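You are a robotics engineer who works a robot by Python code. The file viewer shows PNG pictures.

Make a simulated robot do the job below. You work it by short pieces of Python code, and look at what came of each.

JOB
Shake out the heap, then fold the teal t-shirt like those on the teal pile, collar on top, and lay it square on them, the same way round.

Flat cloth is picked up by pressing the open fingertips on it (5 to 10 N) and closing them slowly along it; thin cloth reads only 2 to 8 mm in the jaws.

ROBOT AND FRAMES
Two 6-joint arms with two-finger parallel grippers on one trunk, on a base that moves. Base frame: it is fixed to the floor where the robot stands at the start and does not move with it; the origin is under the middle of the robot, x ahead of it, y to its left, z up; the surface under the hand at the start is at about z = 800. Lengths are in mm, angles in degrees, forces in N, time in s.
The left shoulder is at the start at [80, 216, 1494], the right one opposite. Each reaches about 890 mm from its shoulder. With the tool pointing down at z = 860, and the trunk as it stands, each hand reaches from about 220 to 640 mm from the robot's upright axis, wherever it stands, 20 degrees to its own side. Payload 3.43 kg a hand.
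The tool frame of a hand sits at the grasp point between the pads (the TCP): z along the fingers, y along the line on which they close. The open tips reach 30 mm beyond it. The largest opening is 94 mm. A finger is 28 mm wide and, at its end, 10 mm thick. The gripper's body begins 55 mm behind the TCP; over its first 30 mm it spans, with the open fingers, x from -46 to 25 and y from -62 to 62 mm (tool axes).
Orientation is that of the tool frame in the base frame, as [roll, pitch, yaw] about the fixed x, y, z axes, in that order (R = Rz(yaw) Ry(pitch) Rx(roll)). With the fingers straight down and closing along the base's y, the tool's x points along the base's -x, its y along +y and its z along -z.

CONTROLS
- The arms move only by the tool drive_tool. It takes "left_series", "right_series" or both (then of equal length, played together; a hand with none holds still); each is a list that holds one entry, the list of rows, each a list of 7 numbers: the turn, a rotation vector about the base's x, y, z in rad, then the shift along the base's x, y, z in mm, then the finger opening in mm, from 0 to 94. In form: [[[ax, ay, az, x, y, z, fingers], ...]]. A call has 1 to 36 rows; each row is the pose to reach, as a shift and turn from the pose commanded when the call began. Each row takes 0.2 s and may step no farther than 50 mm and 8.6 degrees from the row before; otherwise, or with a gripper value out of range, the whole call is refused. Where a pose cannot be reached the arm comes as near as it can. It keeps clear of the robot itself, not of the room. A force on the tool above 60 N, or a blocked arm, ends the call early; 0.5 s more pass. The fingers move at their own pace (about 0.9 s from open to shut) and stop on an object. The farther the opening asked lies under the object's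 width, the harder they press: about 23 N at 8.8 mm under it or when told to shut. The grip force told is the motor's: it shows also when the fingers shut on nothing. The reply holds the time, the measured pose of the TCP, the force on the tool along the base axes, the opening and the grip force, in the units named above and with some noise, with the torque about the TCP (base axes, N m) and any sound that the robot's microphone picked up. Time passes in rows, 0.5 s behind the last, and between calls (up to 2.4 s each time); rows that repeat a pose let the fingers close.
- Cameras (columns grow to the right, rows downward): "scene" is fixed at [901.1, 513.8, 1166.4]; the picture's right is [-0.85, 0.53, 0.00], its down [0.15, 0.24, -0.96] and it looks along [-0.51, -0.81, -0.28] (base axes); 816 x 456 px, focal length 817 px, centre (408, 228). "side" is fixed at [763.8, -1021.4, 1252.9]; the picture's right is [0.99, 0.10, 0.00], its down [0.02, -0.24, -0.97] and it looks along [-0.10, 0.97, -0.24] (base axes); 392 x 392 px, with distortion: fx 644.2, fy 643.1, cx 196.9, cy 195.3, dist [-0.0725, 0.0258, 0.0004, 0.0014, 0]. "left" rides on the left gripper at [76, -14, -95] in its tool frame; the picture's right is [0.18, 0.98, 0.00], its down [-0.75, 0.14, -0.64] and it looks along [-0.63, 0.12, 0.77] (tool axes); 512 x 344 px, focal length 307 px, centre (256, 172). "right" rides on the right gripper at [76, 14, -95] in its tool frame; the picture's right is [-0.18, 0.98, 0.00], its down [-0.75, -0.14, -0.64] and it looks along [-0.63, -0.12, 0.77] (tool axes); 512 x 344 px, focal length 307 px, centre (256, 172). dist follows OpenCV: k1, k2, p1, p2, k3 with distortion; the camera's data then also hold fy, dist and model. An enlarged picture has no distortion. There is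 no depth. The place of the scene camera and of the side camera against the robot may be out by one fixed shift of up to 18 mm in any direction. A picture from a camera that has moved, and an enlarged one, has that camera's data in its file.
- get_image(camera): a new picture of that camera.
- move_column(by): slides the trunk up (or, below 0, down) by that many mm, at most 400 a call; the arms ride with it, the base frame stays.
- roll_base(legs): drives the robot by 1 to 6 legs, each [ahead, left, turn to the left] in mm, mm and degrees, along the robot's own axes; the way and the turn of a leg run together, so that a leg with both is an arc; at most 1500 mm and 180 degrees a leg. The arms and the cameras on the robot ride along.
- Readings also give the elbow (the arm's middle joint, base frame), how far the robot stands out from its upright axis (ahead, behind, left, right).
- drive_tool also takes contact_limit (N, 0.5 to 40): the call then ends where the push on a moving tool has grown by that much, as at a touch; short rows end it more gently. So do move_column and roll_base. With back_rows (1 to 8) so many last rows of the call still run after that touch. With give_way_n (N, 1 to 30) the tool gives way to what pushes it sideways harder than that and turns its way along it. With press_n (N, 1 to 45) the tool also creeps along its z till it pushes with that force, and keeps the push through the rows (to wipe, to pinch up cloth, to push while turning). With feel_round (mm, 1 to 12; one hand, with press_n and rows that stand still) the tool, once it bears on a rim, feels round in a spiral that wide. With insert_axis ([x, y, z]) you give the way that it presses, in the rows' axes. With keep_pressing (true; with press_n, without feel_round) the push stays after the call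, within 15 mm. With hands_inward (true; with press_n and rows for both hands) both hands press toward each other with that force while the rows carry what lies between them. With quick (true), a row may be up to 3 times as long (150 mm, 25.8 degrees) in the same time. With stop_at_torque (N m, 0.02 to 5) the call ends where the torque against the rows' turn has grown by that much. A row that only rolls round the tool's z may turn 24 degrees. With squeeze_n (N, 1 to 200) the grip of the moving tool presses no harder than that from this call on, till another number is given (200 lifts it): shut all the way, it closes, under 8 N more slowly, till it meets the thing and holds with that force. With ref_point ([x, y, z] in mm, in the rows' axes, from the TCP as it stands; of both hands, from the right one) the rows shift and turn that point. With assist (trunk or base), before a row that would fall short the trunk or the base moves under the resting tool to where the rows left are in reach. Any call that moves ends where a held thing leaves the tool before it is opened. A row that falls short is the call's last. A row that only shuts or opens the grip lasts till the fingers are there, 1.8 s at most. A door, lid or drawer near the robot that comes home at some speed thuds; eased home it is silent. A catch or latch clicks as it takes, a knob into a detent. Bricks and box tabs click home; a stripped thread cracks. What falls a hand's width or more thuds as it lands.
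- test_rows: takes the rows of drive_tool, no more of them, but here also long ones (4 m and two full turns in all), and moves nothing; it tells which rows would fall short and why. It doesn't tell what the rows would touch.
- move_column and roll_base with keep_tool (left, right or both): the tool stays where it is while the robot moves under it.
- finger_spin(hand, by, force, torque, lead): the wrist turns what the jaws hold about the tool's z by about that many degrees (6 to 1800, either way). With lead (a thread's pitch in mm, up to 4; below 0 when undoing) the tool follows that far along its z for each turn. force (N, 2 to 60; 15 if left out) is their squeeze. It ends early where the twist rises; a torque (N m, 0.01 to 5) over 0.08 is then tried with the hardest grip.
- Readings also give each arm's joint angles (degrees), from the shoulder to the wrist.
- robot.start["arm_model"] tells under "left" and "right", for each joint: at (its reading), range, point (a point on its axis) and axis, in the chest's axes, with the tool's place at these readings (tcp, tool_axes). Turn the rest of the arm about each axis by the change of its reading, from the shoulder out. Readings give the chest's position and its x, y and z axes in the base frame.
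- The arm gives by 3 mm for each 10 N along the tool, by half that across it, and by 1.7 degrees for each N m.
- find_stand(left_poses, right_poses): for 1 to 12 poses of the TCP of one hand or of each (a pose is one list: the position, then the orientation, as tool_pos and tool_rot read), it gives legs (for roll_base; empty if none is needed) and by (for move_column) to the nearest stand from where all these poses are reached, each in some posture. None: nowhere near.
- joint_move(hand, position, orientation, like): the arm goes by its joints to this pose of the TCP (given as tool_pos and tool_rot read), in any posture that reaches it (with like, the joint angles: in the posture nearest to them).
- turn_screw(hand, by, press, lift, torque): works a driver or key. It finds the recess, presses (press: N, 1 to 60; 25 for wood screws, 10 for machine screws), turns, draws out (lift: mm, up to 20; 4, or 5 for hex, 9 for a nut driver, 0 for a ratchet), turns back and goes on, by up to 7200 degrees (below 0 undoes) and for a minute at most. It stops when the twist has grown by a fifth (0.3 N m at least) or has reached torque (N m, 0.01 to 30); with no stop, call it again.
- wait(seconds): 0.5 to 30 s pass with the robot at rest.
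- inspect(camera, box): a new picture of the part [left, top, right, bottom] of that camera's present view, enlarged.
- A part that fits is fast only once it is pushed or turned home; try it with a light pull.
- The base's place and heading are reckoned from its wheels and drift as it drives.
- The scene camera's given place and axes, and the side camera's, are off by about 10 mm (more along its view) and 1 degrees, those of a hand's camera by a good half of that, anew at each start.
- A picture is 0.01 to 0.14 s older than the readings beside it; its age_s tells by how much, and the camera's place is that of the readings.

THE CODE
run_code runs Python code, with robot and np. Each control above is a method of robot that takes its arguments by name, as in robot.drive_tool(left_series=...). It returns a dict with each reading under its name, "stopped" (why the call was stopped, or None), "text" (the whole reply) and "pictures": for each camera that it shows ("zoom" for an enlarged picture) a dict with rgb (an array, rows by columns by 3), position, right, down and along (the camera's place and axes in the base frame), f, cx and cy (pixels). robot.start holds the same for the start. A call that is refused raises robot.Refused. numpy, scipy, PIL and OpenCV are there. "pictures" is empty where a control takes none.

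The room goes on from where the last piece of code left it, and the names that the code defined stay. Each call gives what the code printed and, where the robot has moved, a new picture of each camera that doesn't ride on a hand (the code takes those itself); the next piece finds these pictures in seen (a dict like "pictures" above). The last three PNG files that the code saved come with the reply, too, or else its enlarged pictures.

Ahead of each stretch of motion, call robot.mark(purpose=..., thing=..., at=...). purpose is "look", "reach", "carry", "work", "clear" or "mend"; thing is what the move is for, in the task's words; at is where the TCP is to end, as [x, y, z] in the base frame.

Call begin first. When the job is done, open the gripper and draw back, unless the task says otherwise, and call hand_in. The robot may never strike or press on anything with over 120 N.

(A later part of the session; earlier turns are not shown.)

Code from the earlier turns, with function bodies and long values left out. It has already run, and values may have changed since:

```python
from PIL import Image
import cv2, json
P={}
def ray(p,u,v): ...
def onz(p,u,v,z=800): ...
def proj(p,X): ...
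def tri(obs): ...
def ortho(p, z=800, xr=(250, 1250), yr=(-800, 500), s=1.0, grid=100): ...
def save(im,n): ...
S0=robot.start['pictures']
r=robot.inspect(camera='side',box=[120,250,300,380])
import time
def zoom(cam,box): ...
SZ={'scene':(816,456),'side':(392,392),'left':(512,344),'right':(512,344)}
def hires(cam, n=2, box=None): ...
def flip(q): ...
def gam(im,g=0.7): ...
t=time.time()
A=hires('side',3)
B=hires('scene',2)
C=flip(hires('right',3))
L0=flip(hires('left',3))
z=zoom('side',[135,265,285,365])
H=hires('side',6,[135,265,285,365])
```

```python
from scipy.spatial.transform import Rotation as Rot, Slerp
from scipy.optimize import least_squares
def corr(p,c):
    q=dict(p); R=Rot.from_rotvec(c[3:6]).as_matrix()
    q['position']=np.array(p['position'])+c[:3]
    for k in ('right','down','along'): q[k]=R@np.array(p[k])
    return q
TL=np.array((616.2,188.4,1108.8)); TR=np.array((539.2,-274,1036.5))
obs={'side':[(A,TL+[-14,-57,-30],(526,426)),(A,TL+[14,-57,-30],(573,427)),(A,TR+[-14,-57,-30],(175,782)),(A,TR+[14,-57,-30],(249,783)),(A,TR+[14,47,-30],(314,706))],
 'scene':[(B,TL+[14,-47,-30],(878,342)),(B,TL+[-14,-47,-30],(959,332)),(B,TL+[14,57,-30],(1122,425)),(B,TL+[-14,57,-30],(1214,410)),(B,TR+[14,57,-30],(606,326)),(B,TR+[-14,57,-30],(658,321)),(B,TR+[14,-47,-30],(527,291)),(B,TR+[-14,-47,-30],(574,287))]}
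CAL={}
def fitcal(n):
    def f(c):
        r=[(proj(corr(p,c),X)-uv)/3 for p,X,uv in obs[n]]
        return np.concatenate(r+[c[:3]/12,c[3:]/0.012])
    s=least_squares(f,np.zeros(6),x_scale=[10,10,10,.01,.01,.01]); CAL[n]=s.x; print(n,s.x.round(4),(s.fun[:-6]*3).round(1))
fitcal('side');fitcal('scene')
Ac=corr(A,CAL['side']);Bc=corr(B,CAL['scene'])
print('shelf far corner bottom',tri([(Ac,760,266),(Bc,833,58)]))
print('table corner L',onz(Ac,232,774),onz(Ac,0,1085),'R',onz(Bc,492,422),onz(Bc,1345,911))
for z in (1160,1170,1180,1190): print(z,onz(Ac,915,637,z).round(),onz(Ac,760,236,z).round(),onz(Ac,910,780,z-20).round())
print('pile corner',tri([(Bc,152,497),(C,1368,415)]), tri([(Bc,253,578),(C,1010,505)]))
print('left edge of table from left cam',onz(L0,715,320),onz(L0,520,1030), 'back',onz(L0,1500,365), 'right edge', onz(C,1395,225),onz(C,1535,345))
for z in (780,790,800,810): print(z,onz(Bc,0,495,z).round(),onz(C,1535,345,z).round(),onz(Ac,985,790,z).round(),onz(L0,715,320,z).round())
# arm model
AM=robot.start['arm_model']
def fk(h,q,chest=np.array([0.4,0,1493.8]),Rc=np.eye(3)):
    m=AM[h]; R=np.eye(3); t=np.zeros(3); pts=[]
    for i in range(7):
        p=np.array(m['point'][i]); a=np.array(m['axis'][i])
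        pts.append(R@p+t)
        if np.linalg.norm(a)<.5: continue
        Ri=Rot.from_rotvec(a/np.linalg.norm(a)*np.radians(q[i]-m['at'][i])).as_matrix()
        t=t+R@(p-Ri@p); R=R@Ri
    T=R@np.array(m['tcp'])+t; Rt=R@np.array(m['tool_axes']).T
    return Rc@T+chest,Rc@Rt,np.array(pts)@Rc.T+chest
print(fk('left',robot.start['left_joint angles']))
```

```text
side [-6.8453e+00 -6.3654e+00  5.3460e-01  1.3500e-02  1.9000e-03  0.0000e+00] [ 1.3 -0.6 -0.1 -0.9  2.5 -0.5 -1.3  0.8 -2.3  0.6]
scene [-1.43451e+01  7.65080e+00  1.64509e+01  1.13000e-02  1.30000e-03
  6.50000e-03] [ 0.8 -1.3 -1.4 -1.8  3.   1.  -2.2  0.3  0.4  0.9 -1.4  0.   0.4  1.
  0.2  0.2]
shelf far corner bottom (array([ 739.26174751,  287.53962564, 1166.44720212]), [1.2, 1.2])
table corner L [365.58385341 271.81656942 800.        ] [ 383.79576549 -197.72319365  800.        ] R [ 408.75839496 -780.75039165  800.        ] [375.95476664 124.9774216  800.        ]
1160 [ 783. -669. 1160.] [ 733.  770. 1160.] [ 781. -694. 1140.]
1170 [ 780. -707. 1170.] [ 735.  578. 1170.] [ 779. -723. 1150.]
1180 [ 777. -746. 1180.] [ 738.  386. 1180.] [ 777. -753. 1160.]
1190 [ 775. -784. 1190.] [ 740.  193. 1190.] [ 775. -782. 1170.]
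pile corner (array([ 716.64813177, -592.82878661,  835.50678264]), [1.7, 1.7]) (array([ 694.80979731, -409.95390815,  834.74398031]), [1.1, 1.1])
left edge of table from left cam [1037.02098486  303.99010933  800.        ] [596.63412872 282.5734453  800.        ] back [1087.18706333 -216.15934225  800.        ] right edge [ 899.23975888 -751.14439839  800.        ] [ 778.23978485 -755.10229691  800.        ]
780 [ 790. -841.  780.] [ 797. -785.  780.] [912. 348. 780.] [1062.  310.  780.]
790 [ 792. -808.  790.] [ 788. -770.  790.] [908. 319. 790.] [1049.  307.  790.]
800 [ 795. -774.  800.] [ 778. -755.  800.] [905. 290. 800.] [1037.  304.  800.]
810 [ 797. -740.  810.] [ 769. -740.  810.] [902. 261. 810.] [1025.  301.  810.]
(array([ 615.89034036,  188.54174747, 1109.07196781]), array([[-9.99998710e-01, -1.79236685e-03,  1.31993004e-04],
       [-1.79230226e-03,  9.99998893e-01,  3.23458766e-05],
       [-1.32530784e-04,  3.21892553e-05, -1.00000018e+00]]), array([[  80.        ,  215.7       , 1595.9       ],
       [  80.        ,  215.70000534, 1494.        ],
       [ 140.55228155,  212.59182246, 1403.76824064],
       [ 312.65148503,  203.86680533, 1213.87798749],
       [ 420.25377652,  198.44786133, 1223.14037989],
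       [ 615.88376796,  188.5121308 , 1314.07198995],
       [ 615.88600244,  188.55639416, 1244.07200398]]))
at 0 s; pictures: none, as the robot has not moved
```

```python
ST={k:v for k,v in robot.start.items()}
RD=np.array([[-1,0,0],[0,1,0],[0,0,-1.]])
def Rz(a): return Rot.from_euler('z',a,degrees=True).as_matrix()
def Ry(a): return Rot.from_euler('y',a,degrees=True).as_matrix()
def Rx(a): return Rot.from_euler('x',a,degrees=True).as_matrix()
def ori(yaw=0,tilt=0,roll=0):
    # fingers lean by tilt toward the heading yaw; roll turns about the fingers (as a yaw when upright)
    return Rz(yaw)@Ry(-tilt)@Rz(roll)@RD
def pose(h): return np.array(ST[h+'_tool_pos'],float),Rot.from_euler('xyz',ST[h+'_tool_rot'],degrees=True).as_matrix()
GR={'left':94.,'right':94.}
def upd(r,show=True):
    for k,v in r.items():
        if k not in('pictures','text'): ST[k]=v
    if show:
        print('t',r.get('clock'),'stopped:',r.get('stopped'), {k:v for k,v in r.items() if 'sound' in k or 'heard' in k})
        for h in('left','right'):
            print(' ',h,ST[h+'_tool_pos'],ST[h+'_tool_rot'],'F',ST[h+'_contact_force'],'w',ST[h+'_gripper_width'],ST[h+'_grasp_force'],'q',ST[h+'_joint angles'])
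    return r
def chest(dz=0): return np.array(ST['chest position'],float)+[0,0,dz],np.array(ST['chest axes'],float).T
def ik(h,p,R,q0=None,ch=None):
    c,Rc=ch if ch is not None else chest()
    q0=np.array(ST[h+'_joint angles'] if q0 is None else q0,float); idx=[0,1,3,4,5,6]
    rg=np.array(AM[h]['range'])[idx]
    def f(x):
        q=np.zeros(7);q[idx]=x;T,Rt,_=fk(h,q,c,Rc)
        return np.concatenate([T-p,300*Rot.from_matrix(Rt@R.T).as_rotvec(),0.002*(x-q0[idx])])
    s=least_squares(f,np.clip(q0[idx],rg[:,0]+.01,rg[:,1]-.01),bounds=(rg[:,0],rg[:,1]))
    q=np.zeros(7);q[idx]=s.x
    return q,float(np.linalg.norm(s.fun[:6]))
def spheres(h,q,ch=None):
    c,Rc=ch if ch is not None else chest()
    T,R,pts=fk(h,q,c,Rc); out=[]
    for a in np.linspace(0,1,6): out.append((*(pts[1]*(1-a)+pts[3]*a),62))
    for a in np.linspace(0,1,7): out.append((*(pts[4]*(1-a)+pts[5]*a),45))
    out.append((*pts[5],62))
    for l,r in [((0,0,-160),42),((0,0,-125),42),((-8,30,-85),42),((-8,-30,-85),42),((0,45,-55),22),((0,-45,-55),22),((84,-14 if h=='left' else 14,-103),22)]:
        out.append((*(T+R@np.array(l)),r))
    return np.array(out)
def shelf_d(S):
    x0=739+(287-S[:,1])*0.0345
    dx=np.maximum(x0-S[:,0],0); dz=np.maximum(np.maximum(1160-S[:,2],S[:,2]-1205),0); dy=np.maximum(np.maximum(S[:,1]-290,-770-S[:,1]),0)
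    return float((np.sqrt(dx**2+dy**2+dz**2)-S[:,3]).min())
def table_d(S):
    m=S[:,0]+S[:,3]>370
    return float((S[m,2]-S[m,3]-800).min()) if m.any() else 999
from scipy.interpolate import PchipInterpolator
def track(h,keys,start=None):
    # keys: (row number, position or None, orientation or None, opening or None)
    p0,R0=pose(h) if start is None else start
    ts=[0];ps=[p0];Rs=[R0];gs=[GR[h]]
    for t,p,R,g in keys:
        ts.append(t);ps.append(ps[-1] if p is None else np.array(p,float));Rs.append(Rs[-1] if R is None else R);gs.append(gs[-1] if g is None else g)
    tt=np.arange(1,ts[-1]+1)
    e=lambda v:[v[0]]+list(v)+[v[-1]]
    Pp=PchipInterpolator(ts,np.array(ps))(tt)
    RR=Slerp(ts,Rot.from_matrix(np.array(Rs)))(tt).as_matrix()
    G=np.interp(tt,ts,gs)
    return [(a,b,float(c)) for a,b,c in zip(Pp,RR,G)]
def rows_of(h,tr):
    p0,R0=pose(h)
    return [[*map(float,Rot.from_matrix(R@R0.T).as_rotvec()),*map(float,p-p0),float(np.clip(g,0,94))] for p,R,g in tr]
def check(L=None,R=None,ch=None,verbose=False):
    n=len(L or R); q={h:ST[h+'_joint angles'] for h in('left','right')}; res=[]
    for i in range(n):
        S={};e=0
        for h,tr in(('left',L),('right',R)):
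            if tr: 
                q[h],er=ik(h,tr[i][0],tr[i][1],q[h],ch); e=max(e,er)
            S[h]=spheres(h,q[h],ch)
        d=(np.linalg.norm(S['left'][:,None,:3]-S['right'][None,:,:3],axis=2)-S['left'][:,None,3]-S['right'][None,:,3]).min()
        res.append((e,min(shelf_d(S['left']),shelf_d(S['right'])),min(table_d(S['left']),table_d(S['right'])),d))
        if verbose: print(i,np.round(res[-1]),q['left'].round() if L else '',q['right'].round() if R else '')
    res=np.array(res)
    st=[]
    for h,tr in(('left',L),('right',R)):
        if tr:
            pp=[pose(h)+(0,)]+tr
            st.append((round(max(np.linalg.norm(a[0]-b[0]) for a,b in zip(pp,pp[1:]))),round(max(np.degrees(Rot.from_matrix(a[1]@b[1].T).magnitude()) for a,b in zip(pp,pp[1:])),1)))
    print('ik err %.1f shelf %.0f table %.0f arms %.0f'%(res[:,0].max(),res[:,1].min(),res[:,2].min(),res[:,3].min()),'steps',st,'end q',{h:np.round(q[h]).tolist() for h in q})
    return res
def series(L,R):
    kw={}
    if L: kw['left_series']=[rows_of('left',L)]
    if R: kw['right_series']=[rows_of('right',R)]
    return kw
def test(L=None,R=None): print(robot.test_rows(**series(L,R))['text'])
def go(L=None,R=None,**k):
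    r=robot.drive_tool(**series(L,R),**k)
    if L: GR['left']=L[-1][2]
    if R: GR['right']=R[-1][2]
    return upd(r)
def mark(pu,th,at): robot.mark(purpose=pu,thing=th,at=[float(a) for a in at])
def cam(n,k=2,box=None):
    q=hires(n,k,box)
    return corr(q,CAL[n]) if n in CAL else flip(q)
Rr=track('right',[(7,(535,-95,1070),ori(18,0),None)])
check(None,Rr); test(None,Rr)
for dz in (0,-100,-200,-250):
    for p,R in [((780,-90,830),ori(10,25)),((700,-90,830),ori(0,0)),((650,-90,830),ori(0,0)),((550,-90,1400),ori(0,70)),((550,-90,1400),ori(0,90)),((450,-90,830),ori(0,0))]:
        q,e=ik('right',np.array(p,float),R,ch=chest(dz)); print(dz,p,round(e),q.round())
```

```text
ik err 2.8 shelf 76 table 274 arms 159 steps [(26, np.float64(2.6))] end q {'left': [-3.0, 34.0, 0.0, 81.0, 0.0, -115.0, 3.0], 'right': [-15.0, 22.0, 0.0, 94.0, 0.0, -115.0, -3.0]}
every row is in reach
0 (780, -90, 830) 99 [-10.  46.   0.  12.  -0. -28.   0.]
0 (700, -90, 830) 87 [-11.  47.   0.  12.   0. -52.  11.]
0 (650, -90, 830) 52 [-12.  45.   0.  12.   0. -53.  12.]
0 (550, -90, 1400) 0 [-24.  23.   0. 140. -23. -95.   7.]
0 (550, -90, 1400) 0 [-25.  10.   0. 139. -29. -63.  14.]
0 (450, -90, 830) 0 [-19.   8.   0.  69.   0. -77.  19.]
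-100 (780, -90, 830) 43 [-10.  52.   0.  12.  -0. -37.   0.]
-100 (700, -90, 830) 38 [-11.  54.   0.  12.   0. -63.  11.]
-100 (650, -90, 830) 1 [-12.  53.   0.  12.   0. -65.  12.]
-100 (550, -90, 1400) 0 [ -24.   43.    0.  138.  -25. -111.   -0.]
-100 (550, -90, 1400) 0 [-25.  28.   0. 142. -26. -82.   4.]
-100 (450, -90, 830) 0 [-19.   5.   0.  91.   0. -96.  19.]
-200 (780, -90, 830) 0 [-10.  59.   0.  16.  -0. -49.   0.]
-200 (700, -90, 830) 0 [-11.  60.   0.  16.   0. -76.  11.]
-200 (650, -90, 830) 0 [-12.  41.   0.  55.   0. -95.  12.]
-200 (550, -90, 1400) 21 [ -25.   58.    0.  131.  -28. -115.   -5.]
-200 (550, -90, 1400) 0 [-25.  48.   0. 139. -26. -96.  -3.]
-200 (450, -90, 830) 0 [ -19.    8.    0.  106.    0. -114.   19.]
-250 (780, -90, 830) 0 [-10.  51.   0.  40.  -0. -66.   0.]
-250 (700, -90, 830) 0 [-11.  54.   0.  39.   0. -92.  11.]
-250 (650, -90, 830) 0 [ -12.   41.    0.   63.    0. -104.   12.]
-250 (550, -90, 1400) 33 [ -26.   66.    0.  125.  -30. -115.   -6.]
-250 (550, -90, 1400) 0 [ -25.   58.    0.  135.  -26. -101.   -5.]
-250 (450, -90, 830) 31 [ -19.    8.    0.  111.    0. -115.   19.]
at 0 s; pictures: scene, side
```

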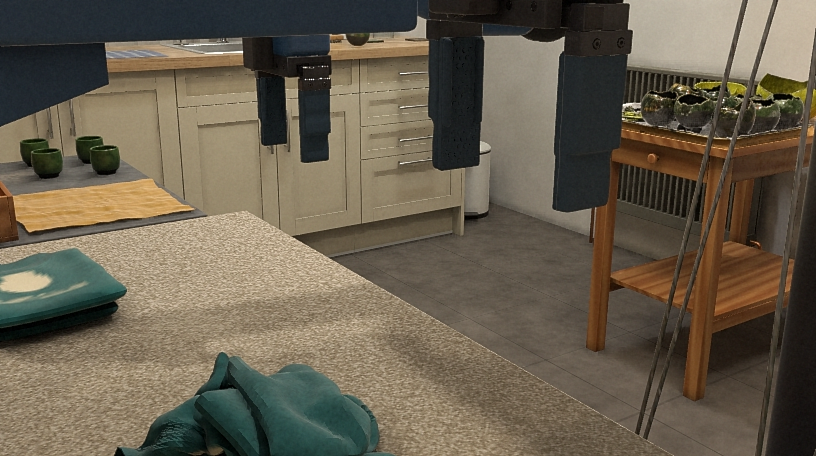

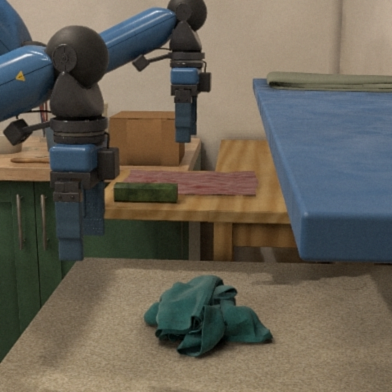

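```python
Rr=track('right',[(6,(530,-130,1055),ori(26,0),None)])
Ll=track('left',[(6,(560,100,1075),ori(-50,0),None)])
check(Ll,Rr)
mark('reach','heap of the teal t-shirt',(530,-130,1055))
go(Ll,Rr)
C1=cam('right',4,[128,0,384,230]); L1=cam('left',4,[128,0,384,230])
save(gam(C1['rgb']),'c.png');save(gam(L1['rgb']),'l.png')
```

```text
ik err 0.3 shelf 81 table 273 arms 92 steps [(18, np.float64(8.3)), (24, np.float64(4.3))] end q {'left': [-14.0, 25.0, 0.0, 89.0, 0.0, -114.0, -36.0], 'right': [-11.0, 19.0, 0.0, 95.0, 0.0, -114.0, -15.0]}
t 2.4 stopped: None {}
  left [559.2, 100.7, 1074.9] [-180.0, 0.0, 130.1] F [0.1, -0.4, 0.6] w 94.0 0.1 q [-13.5, 25.3, 0.0, 89.3, 0.0, -114.5, -36.4]
  right [530.0, -129.6, 1054.6] [-179.9, -0.1, -154.0] F [0.2, -0.6, -1.4] w 94.0 0.1 q [-10.9, 19.1, 0.0, 95.1, -0.1, -114.3, -15.2]
at 2 s; pictures: scene, side, c.png, l.png
```

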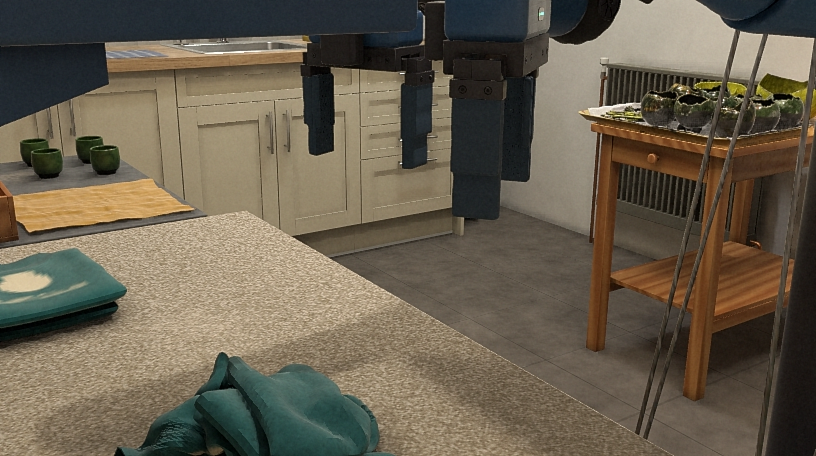

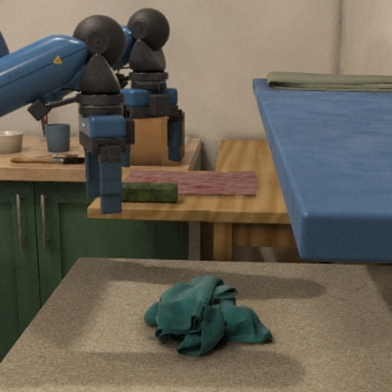

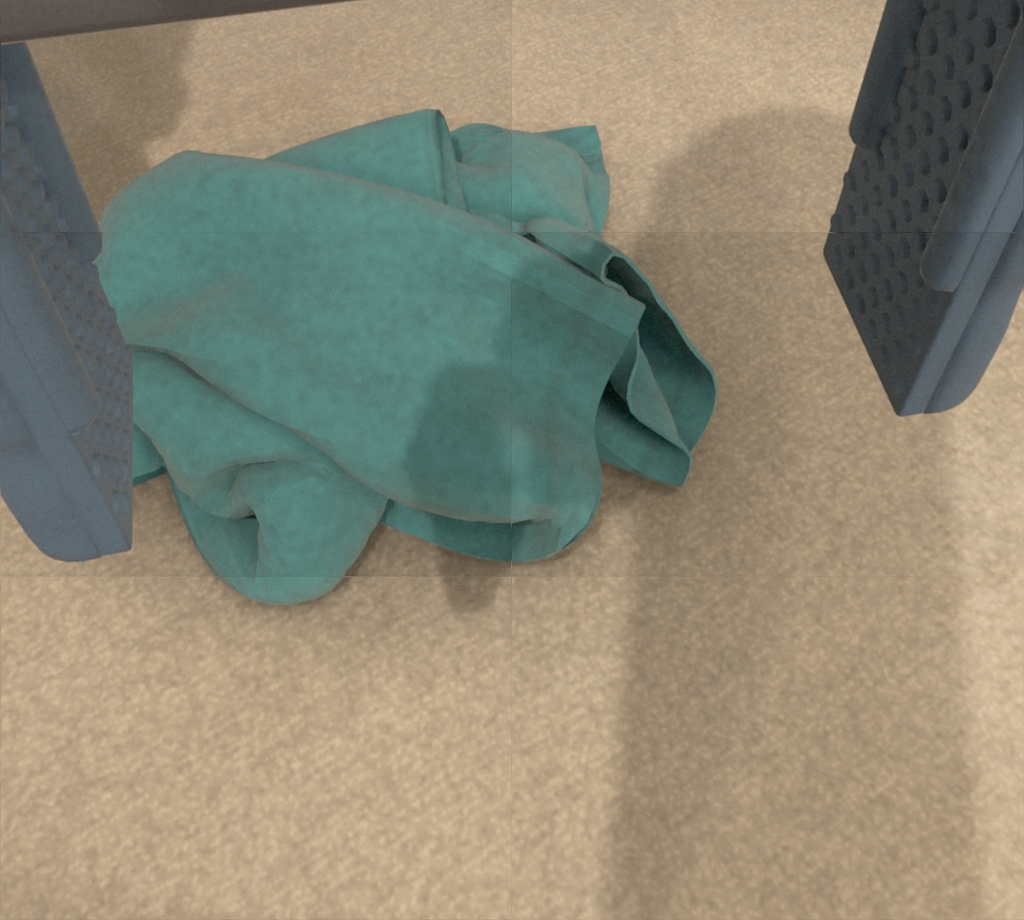

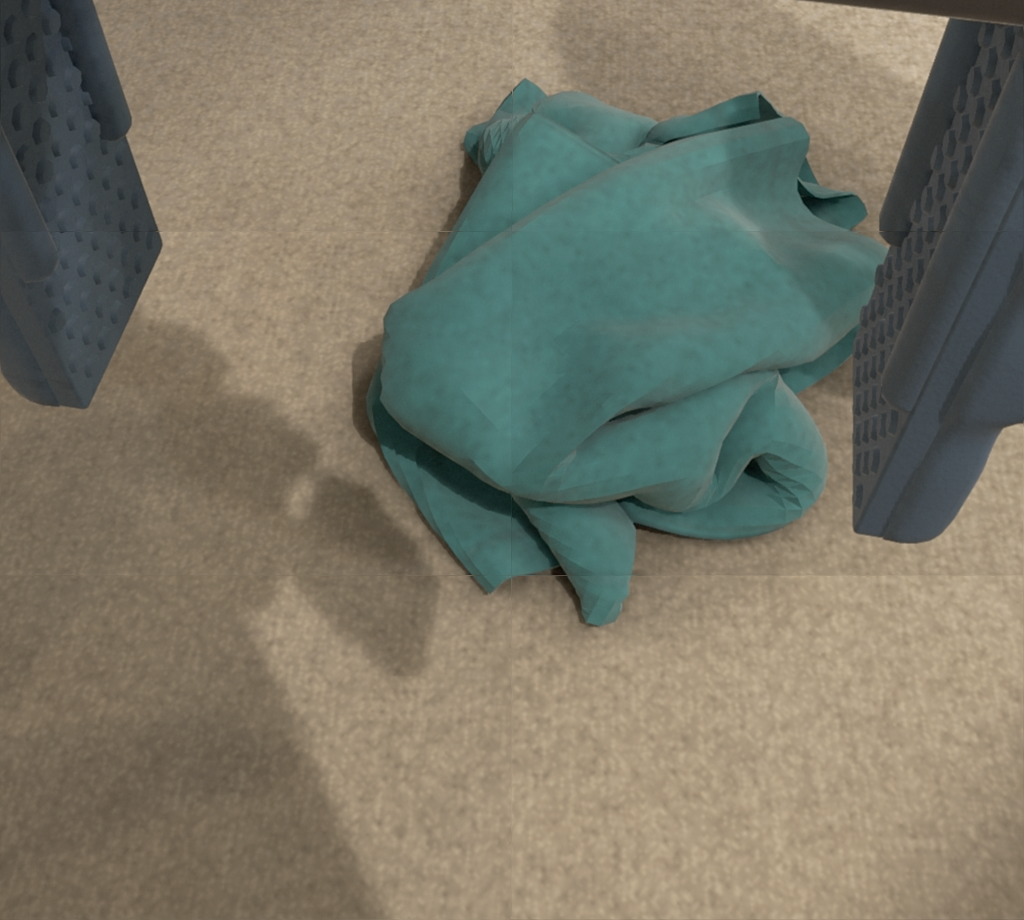

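```python
Hc=corr(H,CAL['side'])
print('hem peak',tri([(C1,612,256),(L1,760,94),(Hc,412,245)]))
print('hem top corner',tri([(C1,643,303),(L1,800,122),(Hc,355,307)]))
print('low hem tip',tri([(C1,685,484),(L1,865,212),(Hc,250,512)]))
print('sleeve tip',tri([(C1,597,127),(Hc,808,392)]))
print('loop',tri([(C1,440,111),(L1,535,113),(Hc,595,135)]))
print('left corner',onz(L1,490,590,803),onz(L1,598,622,810))
Bz=cam('scene',6,[100,340,400,456]); save(gam(Bz['rgb'],0.55),'b.png')
Z=cam('left',6,[230,150,350,230]); save(gam(cv2.resize(Z['rgb'],None,fx=1.5,fy=1.5,interpolation=cv2.INTER_CUBIC),0.6),'l.png')
Z2=cam('left',6,[170,60,310,150]); save(gam(cv2.resize(Z2['rgb'],None,fx=1.5,fy=1.5,interpolation=cv2.INTER_CUBIC),0.6),'l2.png')
```

```text
hem peak (array([ 681.12222613, -119.07784018,  867.92837087]), [1.3, 5.6, 5.0])
hem top corner (array([ 670.20606274, -130.90280823,  857.10628075]), [3.5, 5.2, 7.5])
low hem tip (array([ 645.24402779, -154.08133055,  810.21783589]), [0.9, 6.6, 6.1])
sleeve tip (array([777.17466186, -96.71807569, 820.82485662]), [0.2, 0.2])
loop (array([723.16678873, -51.01150287, 870.97301092]), [3.3, 5.0, 3.8])
left corner [626.87743705  53.32635768 803.        ] [595.92431845  36.33374445 810.        ]
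at 2 s; pictures: b.png, l.png, l2.png
```

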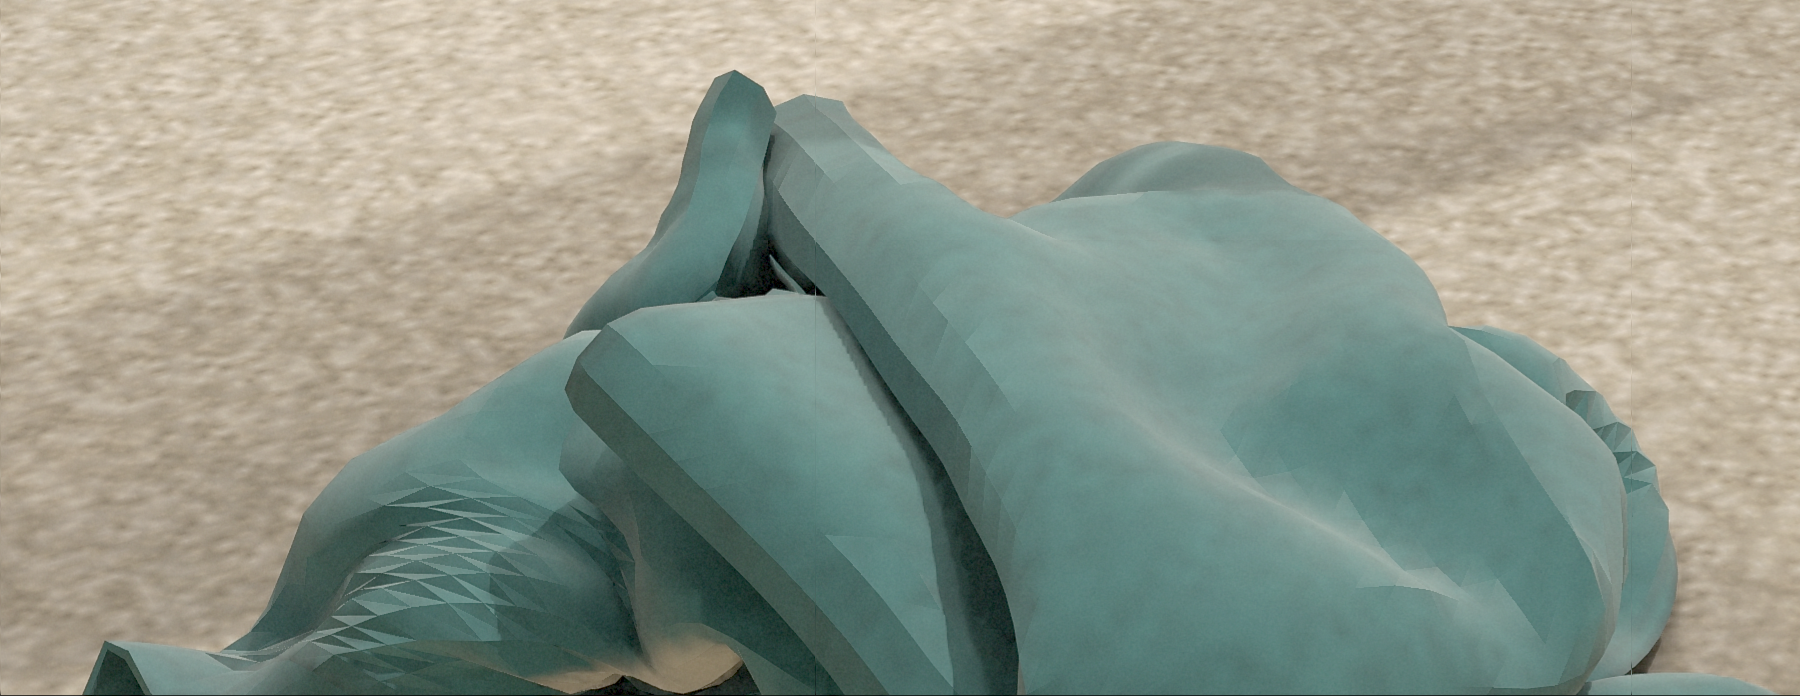

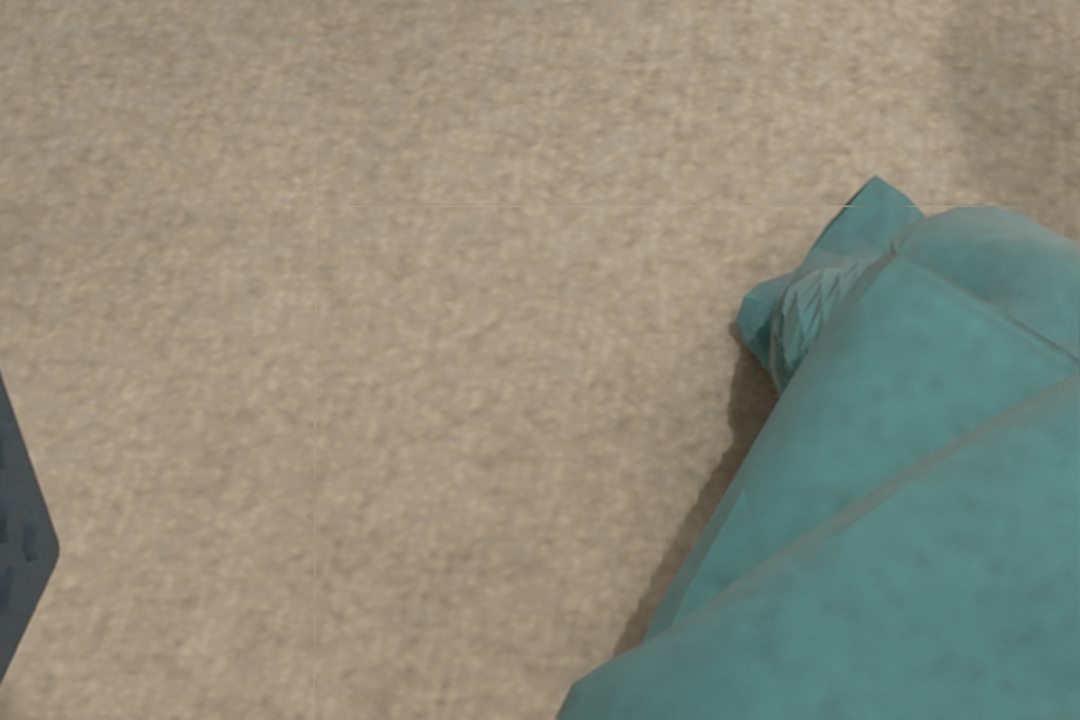

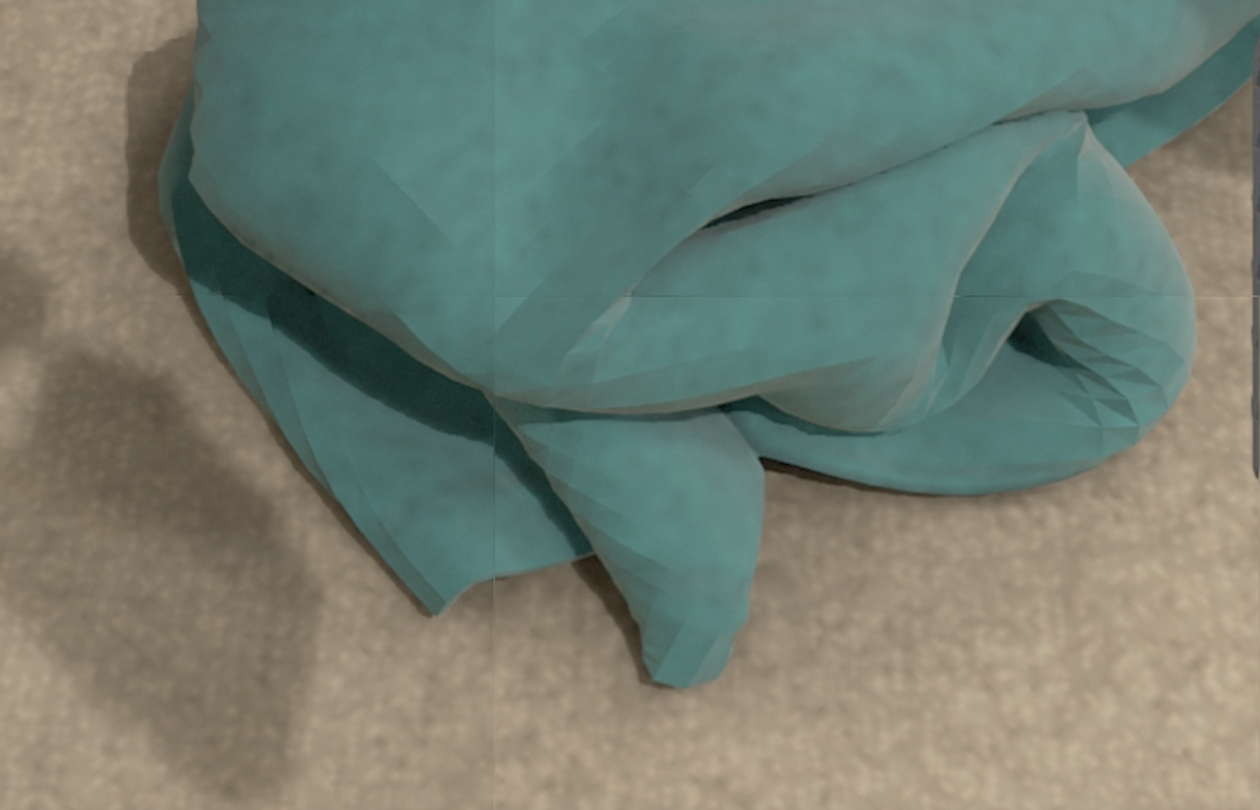

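```python
Z=cam('right',6,[195,80,285,185]); save(gam(cv2.resize(Z['rgb'],None,fx=1.8,fy=1.8,interpolation=cv2.INTER_CUBIC),0.55),'l.png')
Z2=cam('side',6,[150,298,230,362]); save(gam(cv2.resize(Z2['rgb'],None,fx=2.5,fy=2.5,interpolation=cv2.INTER_CUBIC),0.5),'l2.png')
save(np.hstack([gam(ortho(C1,815,(560,820),(-200,100),2.5,50)),gam(ortho(L1,815,(560,820),(-200,100),2.5,50))]),'o.png')
```

```text
at 2 s; pictures: l.png, l2.png, o.png
```

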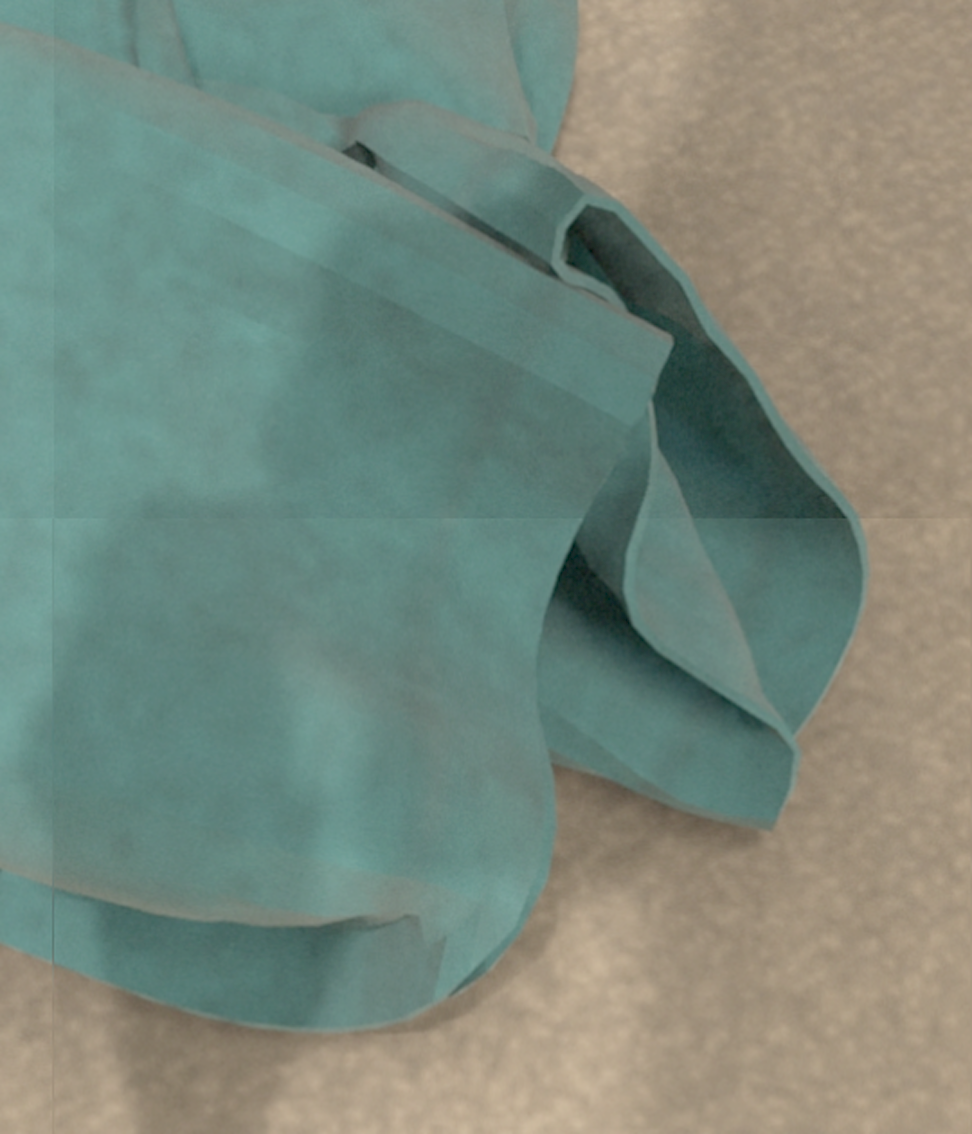

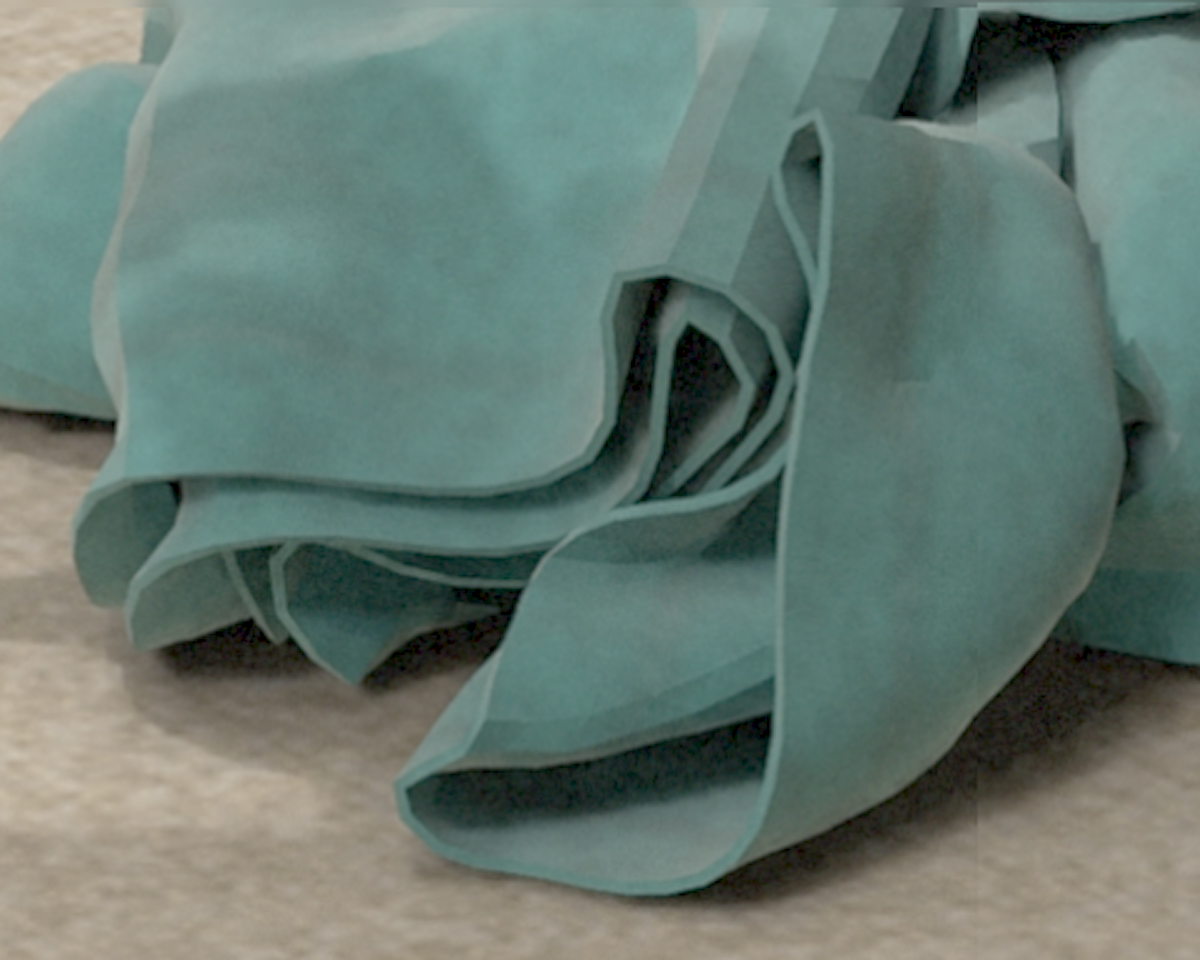

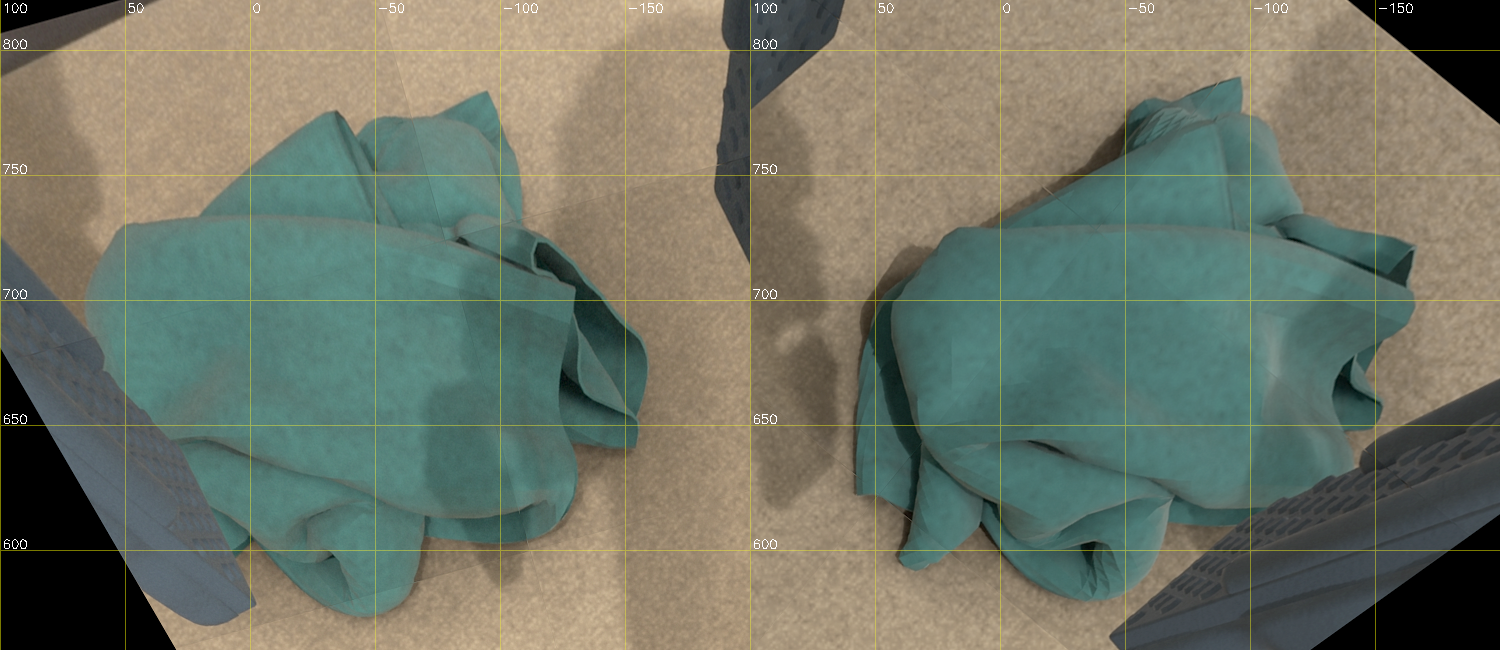

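```python
mark('reach','sleeve of the teal t-shirt',(660,-185,880))
upd(robot.move_column(by=-160))
Rr=track('right',[(5,(590,-190,900),ori(58,15),80),(10,(660,-185,880),ori(90,30),70)])
check(None,Rr)
print(ik('right',np.array((662,-158,833.)),ori(90,30)))
test(None,Rr)
```

```text
t 4.9 stopped: None {}
  left [559.3, 100.5, 916.0] [-180.0, 0.0, 130.1] F [-1.5, -0.2, 0.5] w 94.0 0.0 q [-13.5, 25.3, 0.0, 89.2, 0.0, -114.5, -36.4]
  right [529.7, -129.9, 895.7] [-179.9, -0.1, -154.0] F [-0.6, -0.6, 0.4] w 94.0 0.0 q [-10.9, 19.0, 0.0, 95.2, -0.1, -114.3, -15.2]
ik err 0.0 shelf 80 table 105 arms 114 steps [(21, np.float64(7.1))] end q {'left': [-14.0, 25.0, 0.0, 89.0, 0.0, -114.0, -36.0], 'right': [7.0, 41.0, 0.0, 50.0, 30.0, -95.0, -95.0]}
(array([  4.40586802,  43.51652332,   0.        ,  37.30930079,
        30.07163115, -84.26570134, -98.39736093]), 0.00039556470427849424)
every row is in reach
at 5 s; pictures: scene, side
```

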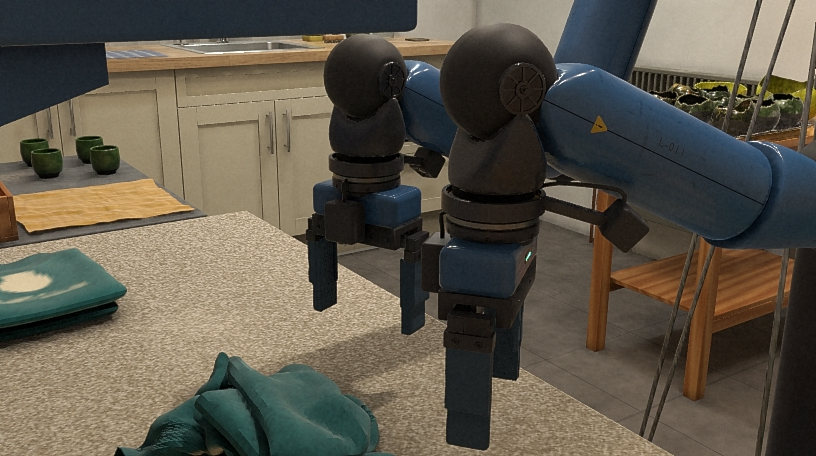

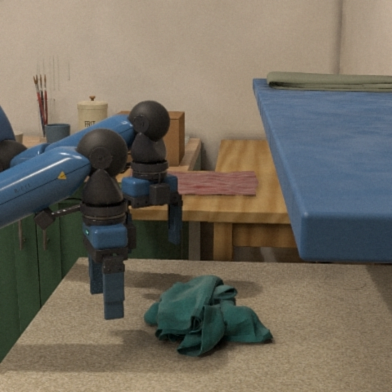

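```python
CA=[(hires('side',3,[65,130,196,392]),hires('scene',2,[204,114,612,456]),pose('left'),pose('right'))]
go(None,Rr)
C2=cam('right',2); save(gam(C2['rgb']),'c.png')
Z2=cam('side',4,[120,250,280,380]); save(gam(Z2['rgb'],0.6),'l2.png')
```

```text
t 7.6 stopped: None {}
  left [559.0, 100.6, 915.4] [-180.0, 0.0, 130.1] F [-0.2, -0.8, 0.3] w 94.0 0.0 q [-13.5, 25.3, 0.0, 89.2, 0.0, -114.4, -36.4]
  right [660.5, -185.1, 880.3] [-180.0, 30.2, -89.8] F [-1.9, -1.1, 0.2] w 69.0 0.1 q [7.1, 41.3, 0.0, 50.1, 30.0, -94.9, -95.7]
at 8 s; pictures: scene, side, c.png, l2.png
```

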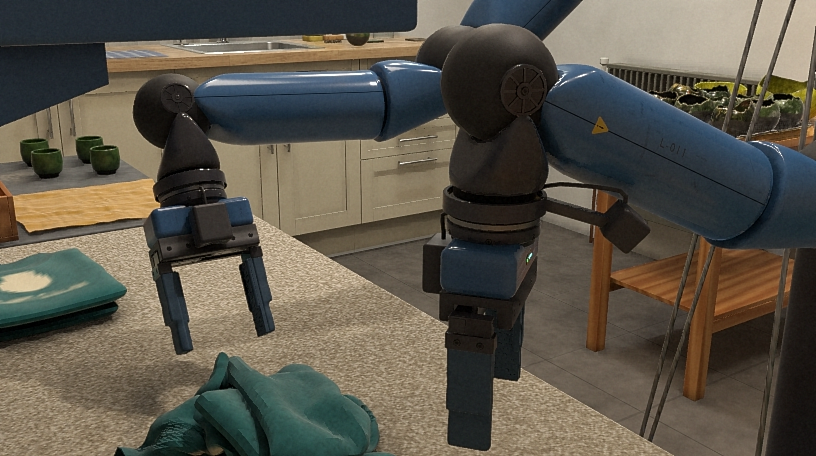

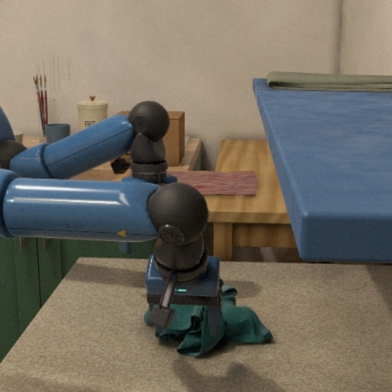

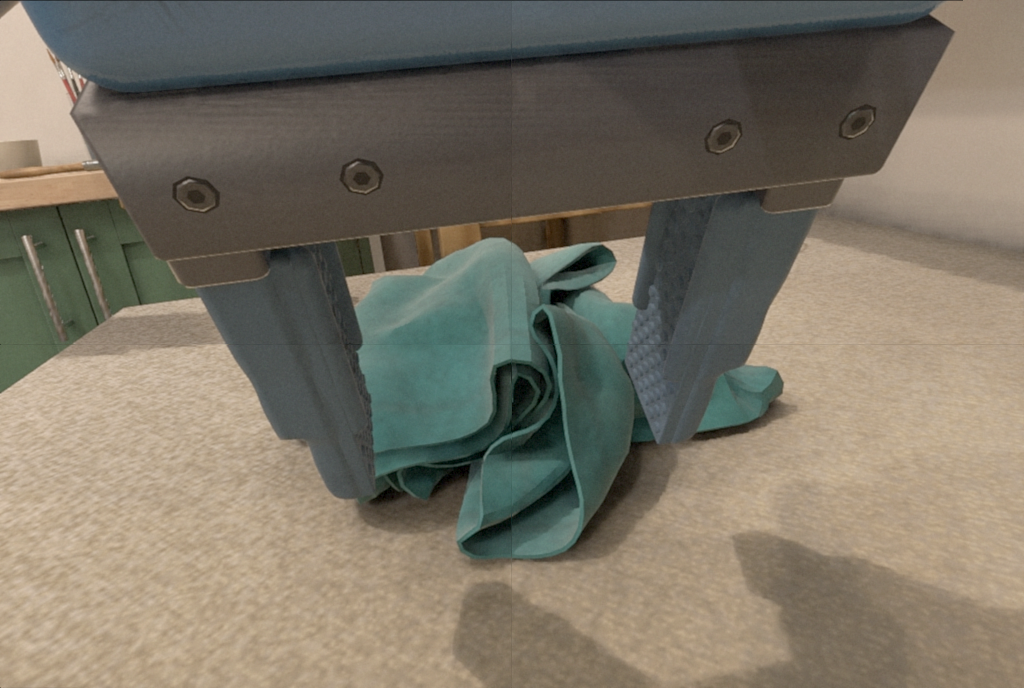

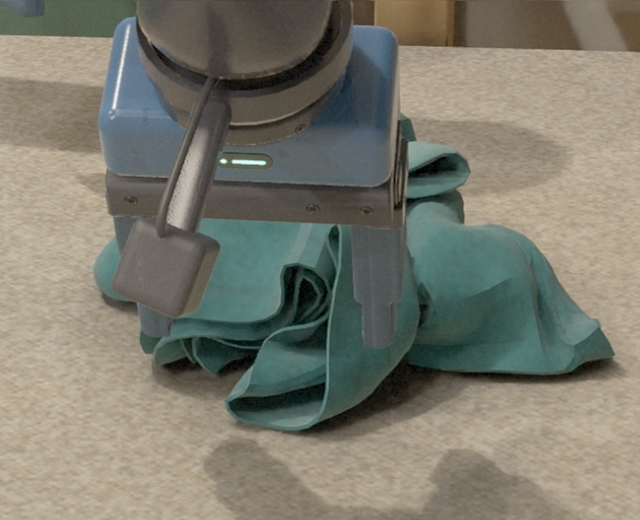

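```python
print('tip',tri([(C2,458,543),(C1,685,484)]))
print('peak',tri([(C2,543,306),(C1,612,256)]))
print('hemtop',tri([(C2,528,362),(C1,643,303)]))
print('far tip',tri([(C2,774,368),(C1,597,127)]))
for z in (795,800,805): print(z,onz(C2,545,557,z),onz(C2,578,540,z),onz(C2,425,498,z),onz(C2,365,502,z),onz(C1,715,390,z))
```

```text
tip (array([ 643.49106449, -154.81597409,  813.37712207]), [0.3, 0.3])
peak (array([ 679.81356062, -120.43834963,  868.69462229]), [0.2, 0.2])
hemtop (array([ 672.84058752, -132.05141865,  856.56920731]), [1.5, 1.5])
far tip (array([773.18943454, -97.1806493 , 824.11220637]), [0.7, 0.7])
795 [ 669.50395111 -144.88434431  795.        ] [ 681.44370497 -139.83795941  795.        ] [ 633.19068178 -101.40584211  795.        ] [610.90575457 -97.3341025  795.        ] [ 691.19245311 -158.73524768  795.        ]
800 [ 668.61645299 -150.84173843  800.        ] [ 680.0955682  -145.99004431  800.        ] [ 633.70415856 -109.04064758  800.        ] [ 612.27898935 -105.12599669  800.        ] [ 687.87236788 -158.61929094  800.        ]
805 [ 667.72895488 -156.79913256  805.        ] [ 678.74743144 -152.14212921  805.        ] [ 634.21763534 -116.67545306  805.        ] [ 613.65222413 -112.91789089  805.        ] [ 684.55228265 -158.5033342   805.        ]
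at 8 s; pictures: none, as the robot has not moved
```

```python
mark('reach','sleeve of the teal t-shirt',(664,-153,834))
Rr=track('right',[(4,(664,-155,838),ori(90,30),70)])
go(None,Rr)
Rr=track('right',[(4,None,None,70),(11,None,None,0),(13,None,None,0)])
r=go(None,Rr,press_n=5); print(r['text'])
C2=cam('right',2); save(gam(C2['rgb']),'c.png')
```

```text
t 8.7 stopped: None {}
  left [559.5, 100.7, 915.1] [-180.0, 0.0, 130.1] F [-0.4, -0.6, 0.5] w 94.0 0.0 q [-13.5, 25.3, 0.0, 89.2, 0.0, -114.4, -36.4]
  right [663.7, -155.1, 837.0] [179.7, 30.2, -90.3] F [-1.7, -1.7, 0.7] w 69.0 0.0 q [4.2, 43.5, 0.0, 38.3, 30.2, -85.0, -97.5]
t 13.2 stopped: None {}
  left [558.9, 100.5, 915.5] [-180.0, 0.0, 130.1] F [-1.2, -0.5, 0.2] w 94.0 0.0 q [-13.5, 25.3, 0.0, 89.2, 0.0, -114.4, -36.4]
  right [663.4, -152.1, 833.3] [-179.9, 29.7, -90.4] F [-0.9, -3.7, 3.7] w 4.3 23.2 q [3.7, 43.3, 0.0, 37.9, 29.8, -84.0, -97.2]
clock: 13.2
left_tool_pos: [558.9, 100.5, 915.5]
left_tool_rot: [-180.0, 0.0, 130.1]
left_contact_force: [-1.2, -0.5, 0.2]
left_mean force: [-0.8, -0.42, 0.29]
left_torque: [0.18, -0.17, -0.02]
left_gripper_width: 94.0
left_grasp_force: 0.0
left_joint angles: [-13.5, 25.3, 0.0, 89.2, 0.0, -114.4, -36.4]
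left_elbow: [263.0, 172.0, 1023.0]
right_tool_pos: [663.4, -152.1, 833.3]
right_tool_rot: [-179.9, 29.7, -90.4]
right_contact_force: [-0.9, -3.7, 3.7]
right_mean force: [-1.46, -2.62, 3.09]
right_torque: [0.64, -0.13, -0.12]
right_gripper_width: 4.3
right_grasp_force: 23.2
right_joint angles: [3.7, 43.3, 0.0, 37.9, 29.8, -84.0, -97.2]
right_elbow: [355.0, -233.0, 1096.0]
right joints allow a turn about the tool's z of: [270.0, -70.0]
trunk travel left (down, up): [-665.0, 175.0]
robot x, y, heading: [0.4, -0.9, -0.1]
stands out: [710.0, 330.0, 300.0, 310.0]
chest position: [-0.3, -0.1, 1334.6]
chest axes: [[1.0, 0.0001, 0.0003], [-0.0001, 1.0, 0.0001], [-0.0003, -0.0001, 1.0]]
at 13 s; pictures: scene, side, c.png
```

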